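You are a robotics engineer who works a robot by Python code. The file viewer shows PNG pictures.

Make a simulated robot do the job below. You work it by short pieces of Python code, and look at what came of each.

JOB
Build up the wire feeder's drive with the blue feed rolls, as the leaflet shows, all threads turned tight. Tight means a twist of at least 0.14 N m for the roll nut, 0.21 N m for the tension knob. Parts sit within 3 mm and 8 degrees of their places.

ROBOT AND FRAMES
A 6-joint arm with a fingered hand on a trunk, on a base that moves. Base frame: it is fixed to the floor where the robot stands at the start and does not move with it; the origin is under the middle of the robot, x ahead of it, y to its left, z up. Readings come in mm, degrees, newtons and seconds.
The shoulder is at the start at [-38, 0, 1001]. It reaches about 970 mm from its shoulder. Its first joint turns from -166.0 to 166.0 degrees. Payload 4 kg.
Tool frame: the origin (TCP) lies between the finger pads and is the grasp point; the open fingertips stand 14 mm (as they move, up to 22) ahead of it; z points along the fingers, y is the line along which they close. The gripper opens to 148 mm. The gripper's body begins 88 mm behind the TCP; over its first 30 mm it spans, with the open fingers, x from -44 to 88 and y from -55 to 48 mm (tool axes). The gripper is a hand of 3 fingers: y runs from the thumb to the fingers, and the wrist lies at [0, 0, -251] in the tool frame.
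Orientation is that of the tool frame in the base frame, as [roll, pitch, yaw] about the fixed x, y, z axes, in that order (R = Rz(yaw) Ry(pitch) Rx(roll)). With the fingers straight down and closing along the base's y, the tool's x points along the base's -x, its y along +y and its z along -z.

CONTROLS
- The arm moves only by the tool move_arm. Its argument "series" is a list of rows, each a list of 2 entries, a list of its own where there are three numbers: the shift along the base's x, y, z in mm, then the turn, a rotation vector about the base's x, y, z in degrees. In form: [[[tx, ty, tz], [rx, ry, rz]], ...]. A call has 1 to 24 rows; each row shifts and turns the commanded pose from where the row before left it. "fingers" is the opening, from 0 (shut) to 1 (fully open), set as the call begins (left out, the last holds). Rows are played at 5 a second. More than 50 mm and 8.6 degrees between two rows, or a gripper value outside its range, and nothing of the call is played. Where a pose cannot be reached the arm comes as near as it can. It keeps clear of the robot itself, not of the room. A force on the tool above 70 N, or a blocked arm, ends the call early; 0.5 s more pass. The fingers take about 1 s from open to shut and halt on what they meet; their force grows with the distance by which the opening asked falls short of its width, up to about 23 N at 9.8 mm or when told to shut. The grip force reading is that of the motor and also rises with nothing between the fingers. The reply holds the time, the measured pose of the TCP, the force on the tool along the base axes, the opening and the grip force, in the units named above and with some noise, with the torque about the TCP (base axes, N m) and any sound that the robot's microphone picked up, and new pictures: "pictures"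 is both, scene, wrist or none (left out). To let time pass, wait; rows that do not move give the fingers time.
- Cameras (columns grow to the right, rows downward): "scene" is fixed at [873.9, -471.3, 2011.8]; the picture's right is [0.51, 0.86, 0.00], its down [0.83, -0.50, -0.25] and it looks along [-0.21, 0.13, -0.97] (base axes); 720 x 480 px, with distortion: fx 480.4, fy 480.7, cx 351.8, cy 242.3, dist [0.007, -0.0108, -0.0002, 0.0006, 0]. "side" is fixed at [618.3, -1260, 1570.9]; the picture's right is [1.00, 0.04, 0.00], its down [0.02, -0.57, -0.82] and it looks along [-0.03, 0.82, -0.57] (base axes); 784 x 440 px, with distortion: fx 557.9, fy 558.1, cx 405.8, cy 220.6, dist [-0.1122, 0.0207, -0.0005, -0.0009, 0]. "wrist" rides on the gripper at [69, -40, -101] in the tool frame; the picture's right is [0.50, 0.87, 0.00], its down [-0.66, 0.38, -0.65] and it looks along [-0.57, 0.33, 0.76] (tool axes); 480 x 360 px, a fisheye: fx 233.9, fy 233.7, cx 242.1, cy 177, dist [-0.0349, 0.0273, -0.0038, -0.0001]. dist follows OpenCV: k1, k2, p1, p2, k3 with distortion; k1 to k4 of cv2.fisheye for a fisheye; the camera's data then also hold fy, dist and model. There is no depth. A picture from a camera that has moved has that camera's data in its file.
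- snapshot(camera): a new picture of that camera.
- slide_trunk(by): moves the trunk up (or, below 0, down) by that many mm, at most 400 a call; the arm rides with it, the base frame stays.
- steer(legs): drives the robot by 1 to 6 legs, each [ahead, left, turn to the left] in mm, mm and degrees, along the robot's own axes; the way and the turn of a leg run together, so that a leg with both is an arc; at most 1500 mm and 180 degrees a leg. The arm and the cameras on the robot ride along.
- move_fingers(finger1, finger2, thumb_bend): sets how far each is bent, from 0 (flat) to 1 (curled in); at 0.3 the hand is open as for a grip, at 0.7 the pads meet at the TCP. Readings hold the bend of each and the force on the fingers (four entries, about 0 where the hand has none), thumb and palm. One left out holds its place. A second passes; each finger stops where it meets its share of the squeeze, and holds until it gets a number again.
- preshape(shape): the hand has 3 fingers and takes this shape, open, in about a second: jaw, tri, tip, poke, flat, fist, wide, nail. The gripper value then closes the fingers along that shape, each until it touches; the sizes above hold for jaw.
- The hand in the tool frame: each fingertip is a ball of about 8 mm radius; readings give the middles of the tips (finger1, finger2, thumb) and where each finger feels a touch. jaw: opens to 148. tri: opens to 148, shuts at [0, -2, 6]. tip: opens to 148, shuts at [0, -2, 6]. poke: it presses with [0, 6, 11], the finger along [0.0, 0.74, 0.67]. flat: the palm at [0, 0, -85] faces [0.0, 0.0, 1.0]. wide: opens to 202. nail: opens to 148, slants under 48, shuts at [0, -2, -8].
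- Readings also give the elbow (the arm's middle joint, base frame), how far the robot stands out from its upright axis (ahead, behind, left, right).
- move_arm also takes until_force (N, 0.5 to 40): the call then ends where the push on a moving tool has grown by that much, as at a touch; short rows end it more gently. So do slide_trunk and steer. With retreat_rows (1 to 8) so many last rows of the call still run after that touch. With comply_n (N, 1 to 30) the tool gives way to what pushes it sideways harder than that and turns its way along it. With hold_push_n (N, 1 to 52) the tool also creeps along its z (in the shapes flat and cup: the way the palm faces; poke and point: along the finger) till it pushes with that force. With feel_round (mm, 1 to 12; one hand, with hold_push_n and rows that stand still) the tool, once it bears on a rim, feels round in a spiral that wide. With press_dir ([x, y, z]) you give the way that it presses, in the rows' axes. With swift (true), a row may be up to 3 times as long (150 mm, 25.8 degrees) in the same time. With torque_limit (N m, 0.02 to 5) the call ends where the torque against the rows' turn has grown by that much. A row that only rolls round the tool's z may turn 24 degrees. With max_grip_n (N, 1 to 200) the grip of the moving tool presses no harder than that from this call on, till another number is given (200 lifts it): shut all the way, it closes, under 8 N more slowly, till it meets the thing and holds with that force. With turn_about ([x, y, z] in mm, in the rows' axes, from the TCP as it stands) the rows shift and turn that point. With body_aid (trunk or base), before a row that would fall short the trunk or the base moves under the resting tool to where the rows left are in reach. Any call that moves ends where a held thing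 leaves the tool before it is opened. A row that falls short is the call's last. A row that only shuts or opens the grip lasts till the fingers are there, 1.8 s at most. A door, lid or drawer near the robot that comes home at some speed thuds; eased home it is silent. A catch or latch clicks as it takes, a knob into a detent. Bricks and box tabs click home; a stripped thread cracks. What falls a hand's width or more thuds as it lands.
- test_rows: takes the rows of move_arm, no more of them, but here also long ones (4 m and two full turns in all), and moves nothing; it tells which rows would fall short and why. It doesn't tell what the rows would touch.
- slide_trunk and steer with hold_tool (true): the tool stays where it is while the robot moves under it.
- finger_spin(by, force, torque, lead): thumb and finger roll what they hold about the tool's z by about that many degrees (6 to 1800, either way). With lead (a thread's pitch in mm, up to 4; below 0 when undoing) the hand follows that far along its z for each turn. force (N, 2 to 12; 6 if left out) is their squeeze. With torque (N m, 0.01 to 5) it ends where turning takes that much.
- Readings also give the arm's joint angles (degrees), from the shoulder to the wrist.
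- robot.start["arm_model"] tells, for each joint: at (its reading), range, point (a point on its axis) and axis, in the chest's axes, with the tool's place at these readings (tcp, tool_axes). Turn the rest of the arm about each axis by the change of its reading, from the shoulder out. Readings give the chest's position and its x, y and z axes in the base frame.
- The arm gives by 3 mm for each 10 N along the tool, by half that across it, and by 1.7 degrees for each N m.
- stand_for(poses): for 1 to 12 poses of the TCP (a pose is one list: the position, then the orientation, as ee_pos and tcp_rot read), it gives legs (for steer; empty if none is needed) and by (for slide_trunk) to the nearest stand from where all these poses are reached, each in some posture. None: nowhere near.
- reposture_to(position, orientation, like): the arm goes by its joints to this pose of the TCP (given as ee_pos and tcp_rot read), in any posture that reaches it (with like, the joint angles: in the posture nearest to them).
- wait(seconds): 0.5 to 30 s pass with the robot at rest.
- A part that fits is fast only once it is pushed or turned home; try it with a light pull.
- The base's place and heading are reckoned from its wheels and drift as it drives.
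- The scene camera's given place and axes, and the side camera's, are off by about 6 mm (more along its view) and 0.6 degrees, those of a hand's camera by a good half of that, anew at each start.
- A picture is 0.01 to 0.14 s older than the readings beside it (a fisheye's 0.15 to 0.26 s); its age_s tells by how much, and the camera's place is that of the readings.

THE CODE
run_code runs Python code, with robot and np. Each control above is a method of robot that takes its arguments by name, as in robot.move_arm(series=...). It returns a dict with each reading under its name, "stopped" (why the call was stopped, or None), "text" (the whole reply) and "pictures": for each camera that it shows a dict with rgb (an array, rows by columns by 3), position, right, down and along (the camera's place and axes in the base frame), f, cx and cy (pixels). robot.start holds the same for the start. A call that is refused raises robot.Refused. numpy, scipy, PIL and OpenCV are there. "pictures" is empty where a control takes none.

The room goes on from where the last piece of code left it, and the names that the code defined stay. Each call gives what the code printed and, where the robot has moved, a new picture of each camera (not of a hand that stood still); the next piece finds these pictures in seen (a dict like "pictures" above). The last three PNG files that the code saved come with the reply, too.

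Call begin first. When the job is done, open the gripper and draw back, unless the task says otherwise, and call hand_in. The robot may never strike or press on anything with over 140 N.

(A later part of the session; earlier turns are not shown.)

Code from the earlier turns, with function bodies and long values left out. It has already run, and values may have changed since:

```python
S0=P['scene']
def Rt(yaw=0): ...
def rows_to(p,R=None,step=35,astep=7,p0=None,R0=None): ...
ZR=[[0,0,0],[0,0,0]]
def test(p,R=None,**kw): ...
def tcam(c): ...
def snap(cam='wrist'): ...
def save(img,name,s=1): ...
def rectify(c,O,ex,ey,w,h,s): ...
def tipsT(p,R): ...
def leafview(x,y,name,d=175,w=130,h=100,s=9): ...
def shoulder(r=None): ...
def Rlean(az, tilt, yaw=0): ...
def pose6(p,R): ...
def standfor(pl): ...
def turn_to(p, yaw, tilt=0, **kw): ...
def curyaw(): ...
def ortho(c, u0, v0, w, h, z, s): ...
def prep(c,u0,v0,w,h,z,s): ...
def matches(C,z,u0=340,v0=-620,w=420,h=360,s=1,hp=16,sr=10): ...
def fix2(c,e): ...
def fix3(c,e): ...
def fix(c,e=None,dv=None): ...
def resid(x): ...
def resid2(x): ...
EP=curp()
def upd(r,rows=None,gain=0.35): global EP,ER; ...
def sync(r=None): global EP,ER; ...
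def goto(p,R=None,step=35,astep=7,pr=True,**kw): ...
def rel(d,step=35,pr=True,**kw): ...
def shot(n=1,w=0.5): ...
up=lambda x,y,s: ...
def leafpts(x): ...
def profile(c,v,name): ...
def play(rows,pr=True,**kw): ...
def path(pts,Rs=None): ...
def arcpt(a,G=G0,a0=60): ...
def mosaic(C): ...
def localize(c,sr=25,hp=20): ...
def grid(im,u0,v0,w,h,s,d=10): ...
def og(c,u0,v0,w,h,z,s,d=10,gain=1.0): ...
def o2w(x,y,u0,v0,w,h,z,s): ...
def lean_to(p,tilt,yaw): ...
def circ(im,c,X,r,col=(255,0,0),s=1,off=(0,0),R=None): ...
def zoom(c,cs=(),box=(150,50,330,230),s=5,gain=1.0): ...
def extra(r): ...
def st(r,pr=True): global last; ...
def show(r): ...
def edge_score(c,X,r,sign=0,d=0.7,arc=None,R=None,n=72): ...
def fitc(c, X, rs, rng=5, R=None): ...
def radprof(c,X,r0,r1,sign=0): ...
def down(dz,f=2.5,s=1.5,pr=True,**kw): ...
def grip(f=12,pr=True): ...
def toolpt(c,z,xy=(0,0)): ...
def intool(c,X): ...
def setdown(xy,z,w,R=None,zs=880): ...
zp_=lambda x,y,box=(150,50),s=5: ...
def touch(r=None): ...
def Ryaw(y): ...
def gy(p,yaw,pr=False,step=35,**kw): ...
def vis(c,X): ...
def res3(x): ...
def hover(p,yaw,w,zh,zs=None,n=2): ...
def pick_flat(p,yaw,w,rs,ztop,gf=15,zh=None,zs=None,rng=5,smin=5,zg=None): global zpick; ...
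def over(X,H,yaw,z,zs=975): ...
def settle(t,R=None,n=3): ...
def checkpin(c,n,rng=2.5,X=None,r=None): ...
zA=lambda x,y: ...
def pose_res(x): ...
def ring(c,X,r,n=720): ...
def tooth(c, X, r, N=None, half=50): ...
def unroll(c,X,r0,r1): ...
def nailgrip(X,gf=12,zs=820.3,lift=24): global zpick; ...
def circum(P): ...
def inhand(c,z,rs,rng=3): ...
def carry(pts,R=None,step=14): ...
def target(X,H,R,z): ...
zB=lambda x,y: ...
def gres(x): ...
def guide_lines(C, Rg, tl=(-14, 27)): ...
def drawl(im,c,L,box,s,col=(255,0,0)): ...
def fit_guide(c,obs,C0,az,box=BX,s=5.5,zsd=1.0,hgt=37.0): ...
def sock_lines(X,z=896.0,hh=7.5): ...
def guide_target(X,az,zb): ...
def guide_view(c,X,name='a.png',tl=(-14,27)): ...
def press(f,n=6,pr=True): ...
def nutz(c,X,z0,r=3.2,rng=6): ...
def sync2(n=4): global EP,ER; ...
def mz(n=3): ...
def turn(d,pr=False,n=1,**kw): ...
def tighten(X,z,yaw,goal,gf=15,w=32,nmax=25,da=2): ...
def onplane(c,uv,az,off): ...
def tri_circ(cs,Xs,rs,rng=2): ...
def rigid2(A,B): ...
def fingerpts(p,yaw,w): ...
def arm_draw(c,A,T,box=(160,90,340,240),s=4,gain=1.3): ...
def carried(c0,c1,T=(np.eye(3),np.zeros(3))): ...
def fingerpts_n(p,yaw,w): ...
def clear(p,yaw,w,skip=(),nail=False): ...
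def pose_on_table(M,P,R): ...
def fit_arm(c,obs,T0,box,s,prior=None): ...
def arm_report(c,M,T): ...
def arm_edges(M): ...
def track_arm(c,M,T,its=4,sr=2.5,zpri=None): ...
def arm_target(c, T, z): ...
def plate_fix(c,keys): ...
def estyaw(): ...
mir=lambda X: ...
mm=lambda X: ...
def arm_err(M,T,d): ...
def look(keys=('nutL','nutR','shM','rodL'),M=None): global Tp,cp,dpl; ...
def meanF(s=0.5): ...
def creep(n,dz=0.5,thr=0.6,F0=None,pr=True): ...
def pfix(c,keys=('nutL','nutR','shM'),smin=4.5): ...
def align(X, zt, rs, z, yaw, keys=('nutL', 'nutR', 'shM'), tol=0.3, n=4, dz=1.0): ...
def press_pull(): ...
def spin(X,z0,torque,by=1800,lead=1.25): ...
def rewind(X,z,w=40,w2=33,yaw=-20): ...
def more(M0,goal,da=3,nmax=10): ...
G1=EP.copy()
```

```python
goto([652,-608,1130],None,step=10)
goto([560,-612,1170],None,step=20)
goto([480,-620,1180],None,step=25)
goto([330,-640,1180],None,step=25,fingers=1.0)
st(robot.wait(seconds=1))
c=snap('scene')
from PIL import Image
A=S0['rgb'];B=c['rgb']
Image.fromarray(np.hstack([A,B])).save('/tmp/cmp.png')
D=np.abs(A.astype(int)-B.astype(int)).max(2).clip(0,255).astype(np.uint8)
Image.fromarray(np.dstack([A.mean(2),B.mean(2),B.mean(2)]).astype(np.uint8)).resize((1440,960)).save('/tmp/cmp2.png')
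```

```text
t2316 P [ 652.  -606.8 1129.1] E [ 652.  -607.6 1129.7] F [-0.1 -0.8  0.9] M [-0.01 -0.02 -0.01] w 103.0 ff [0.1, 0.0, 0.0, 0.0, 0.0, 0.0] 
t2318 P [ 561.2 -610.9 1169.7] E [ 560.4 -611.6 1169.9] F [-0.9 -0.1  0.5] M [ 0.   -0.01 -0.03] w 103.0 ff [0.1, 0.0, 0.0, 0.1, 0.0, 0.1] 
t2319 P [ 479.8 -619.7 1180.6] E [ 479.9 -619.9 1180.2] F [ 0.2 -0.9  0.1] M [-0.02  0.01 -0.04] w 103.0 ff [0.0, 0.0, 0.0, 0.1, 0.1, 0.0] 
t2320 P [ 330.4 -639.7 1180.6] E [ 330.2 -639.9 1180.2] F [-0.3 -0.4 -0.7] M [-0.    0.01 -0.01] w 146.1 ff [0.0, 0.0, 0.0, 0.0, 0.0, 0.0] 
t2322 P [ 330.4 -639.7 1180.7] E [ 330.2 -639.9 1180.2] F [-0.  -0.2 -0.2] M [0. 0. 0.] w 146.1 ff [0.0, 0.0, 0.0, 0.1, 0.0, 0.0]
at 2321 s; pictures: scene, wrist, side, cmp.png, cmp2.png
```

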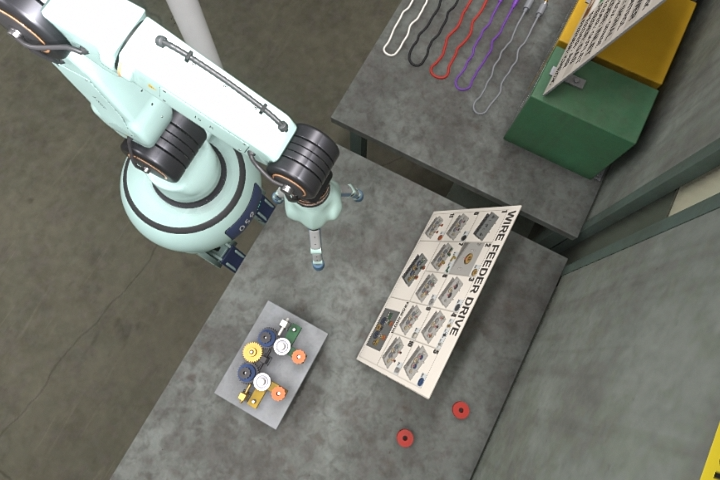

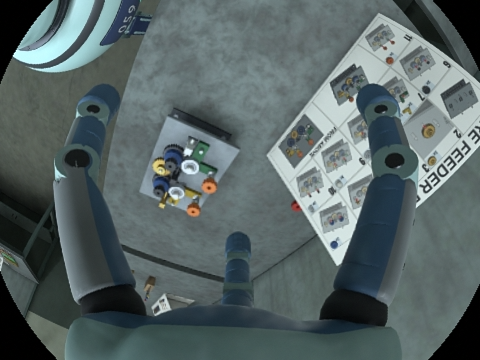

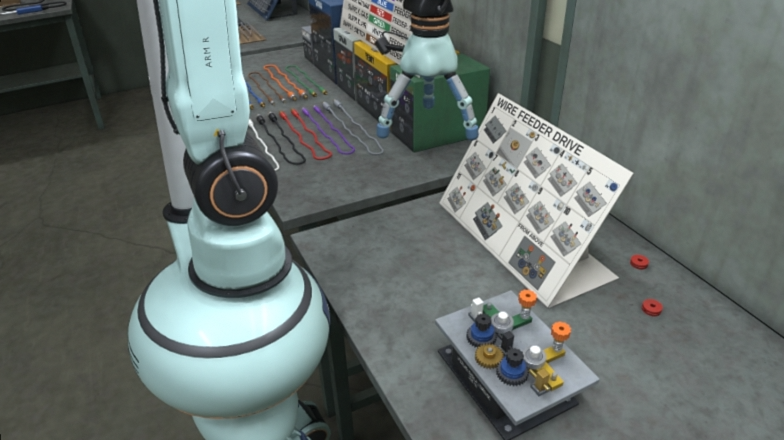

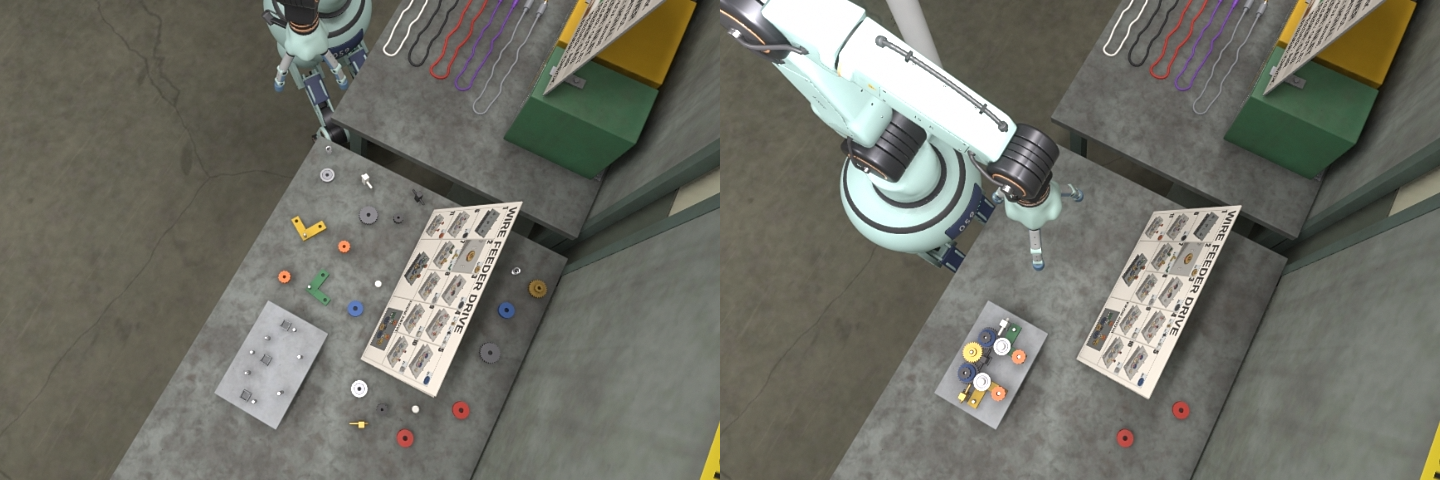

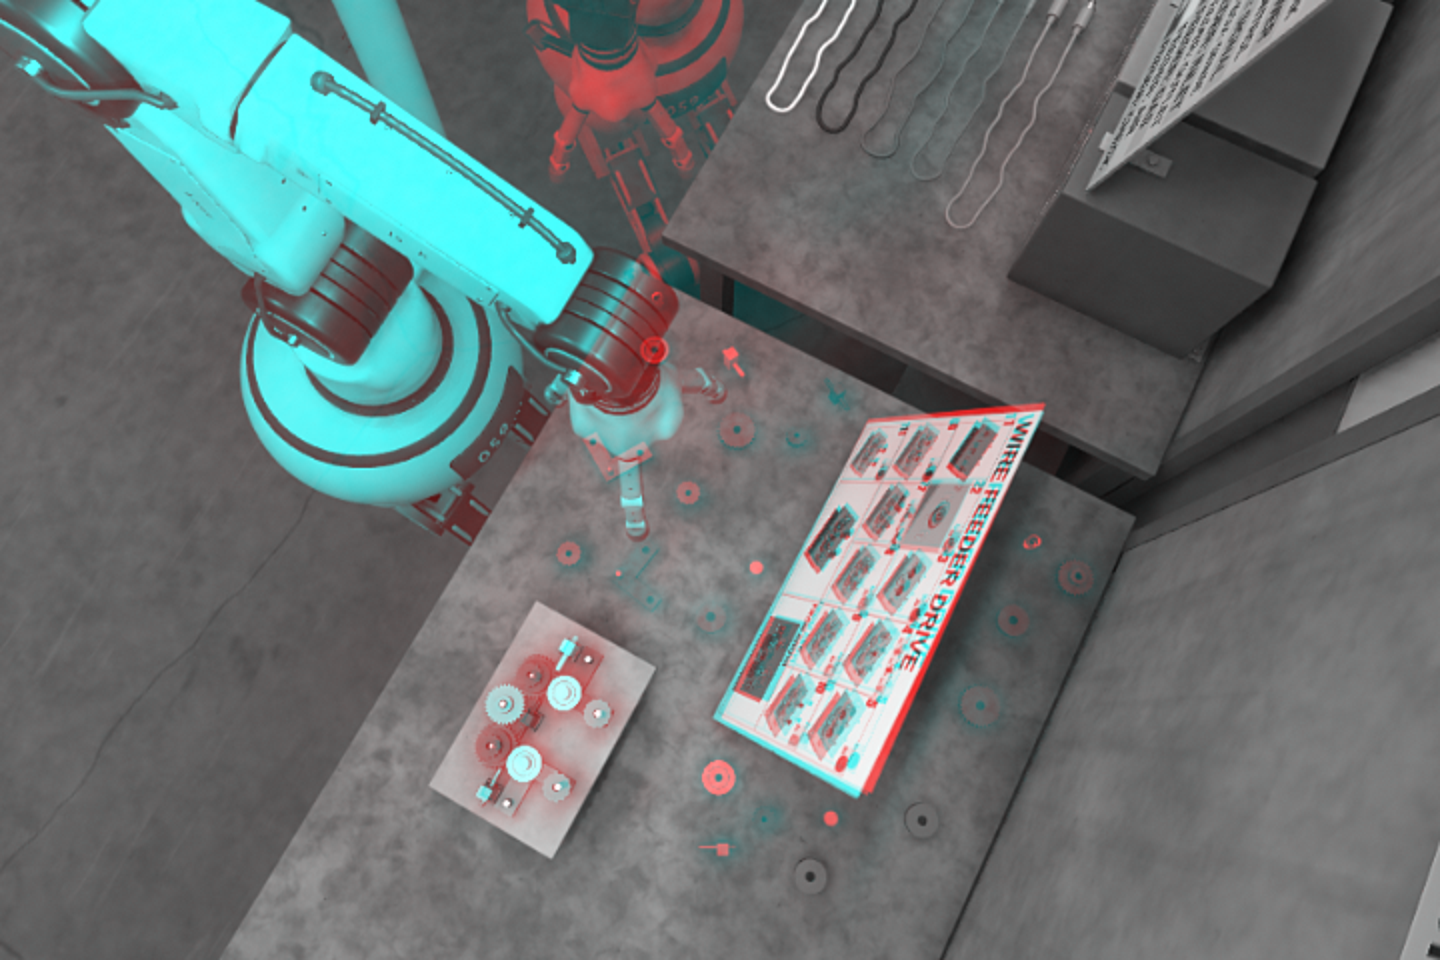

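```python
sc=np.mean([snap('scene')['rgb'] for i in range(4)],0).astype(np.uint8)
sd=np.mean([snap('side')['rgb'] for i in range(4)],0).astype(np.uint8)
a=Image.fromarray(sc[295:435,205:335]).resize((780,840),Image.LANCZOS)
b=Image.fromarray(sd[280:420,440:600]).resize((960,840),Image.LANCZOS)
Image.fromarray(np.hstack([np.array(a),np.array(b)])).save('/tmp/final.png')
r=robot.wait(seconds=0.5); print(r['text'][:600])
```

```text
t: 2322.0
ee_pos: [609.4, -383.5, 1180.7]
tcp_rot: [-179.9, 0.1, 121.4]
wrist_force: [0.0, 0.2, 0.2]
mean force: [-0.24, -0.03, 0.08]
ft_torque: [-0.01, 0.0, -0.01]
gripper_width: 146.1
grip_force: 0.1
shape: jaw
bend: [0.3, 0.3, 0.31]
finger forces: [0.0, 0.0, 0.0, 0.0, 0.0, 0.1]
fingertips: [[71.5, 40.9, 6.0], [-70.4, 41.4, 5.8], [-0.1, -82.7, 5.7]]
joint angles: [0.1, -8.7, 0.0, 119.8, -0.1, 64.8, 0.5]
elbow: [328.4, -556.0, 1543.4]
trunk travel left (down, up): [-315.0, 2.0]
robot x, y, heading: [329.5, -557.5, 32.0]
stands out: [383.0, 260.0, 353.0, 260.0]
chest position: [298.2, -577.5,
at 2322 s; pictures: scene, wrist, side, final.png
```

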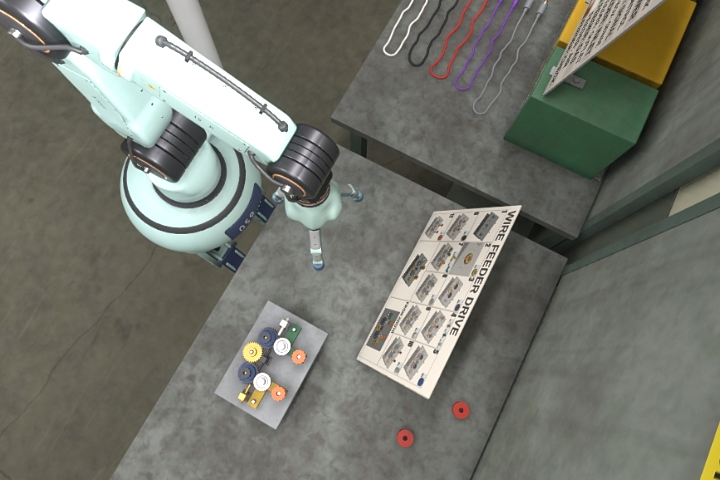

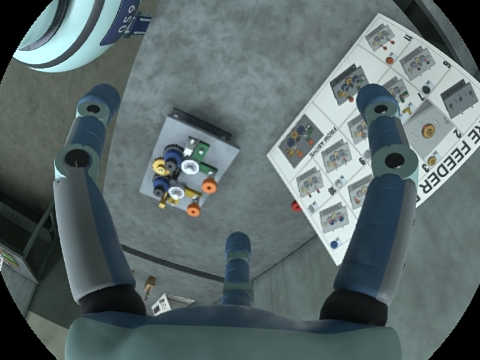

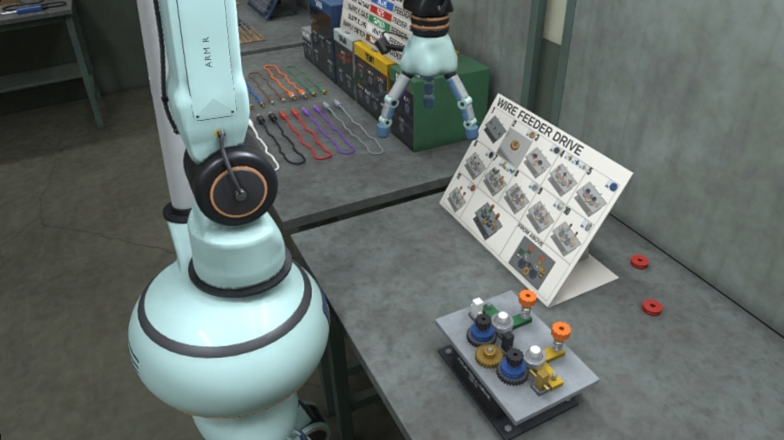

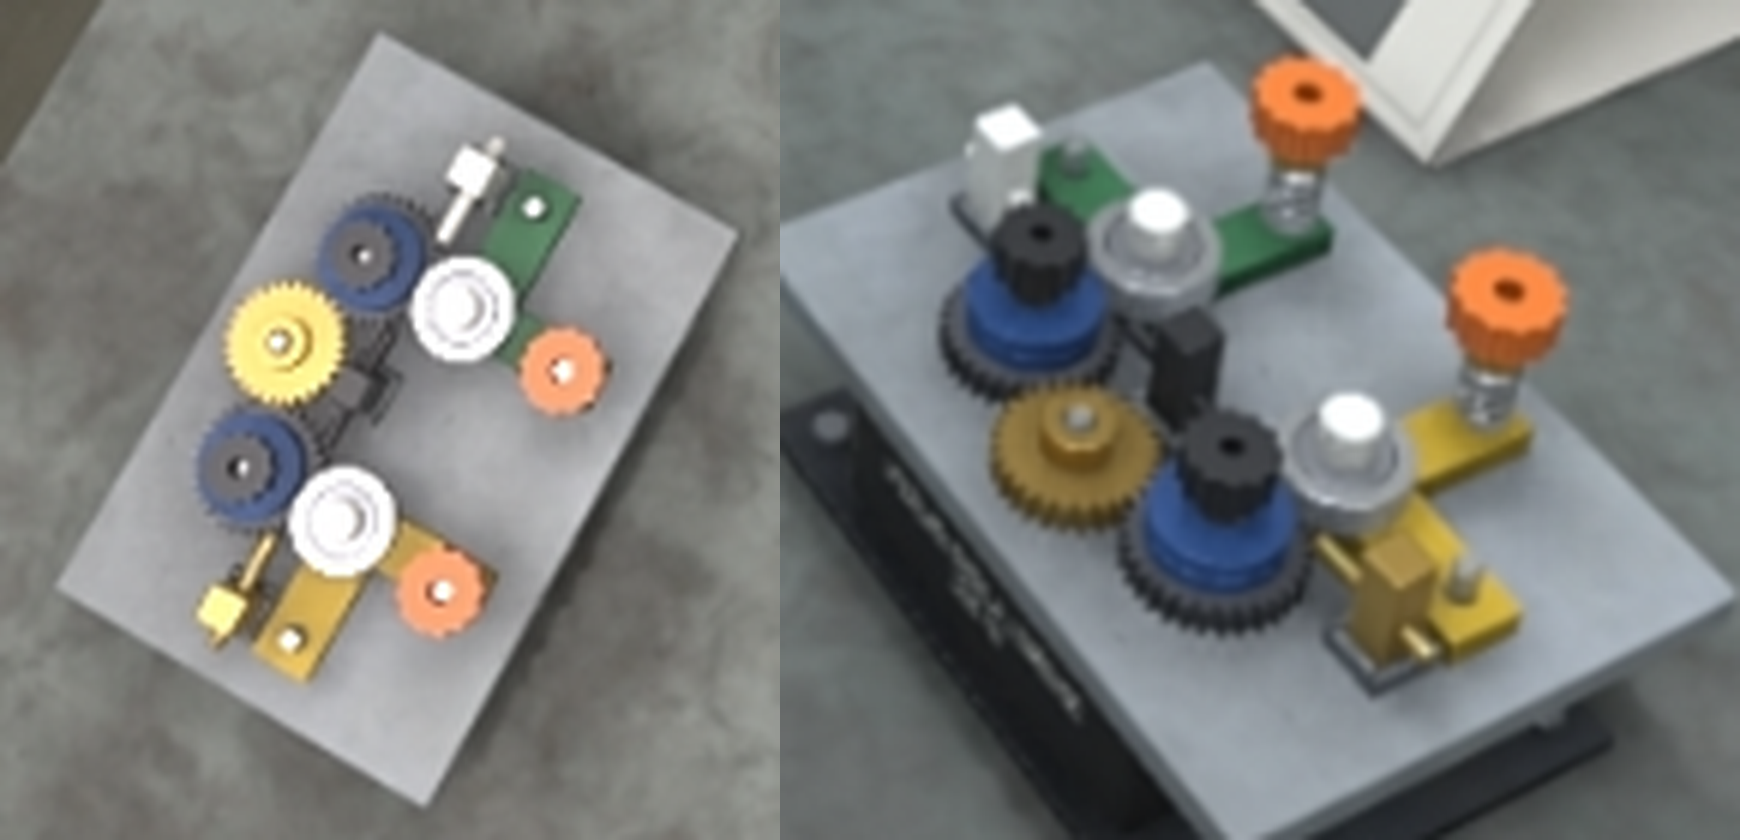

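Request:
hand_in()

```text
Handed in.
```

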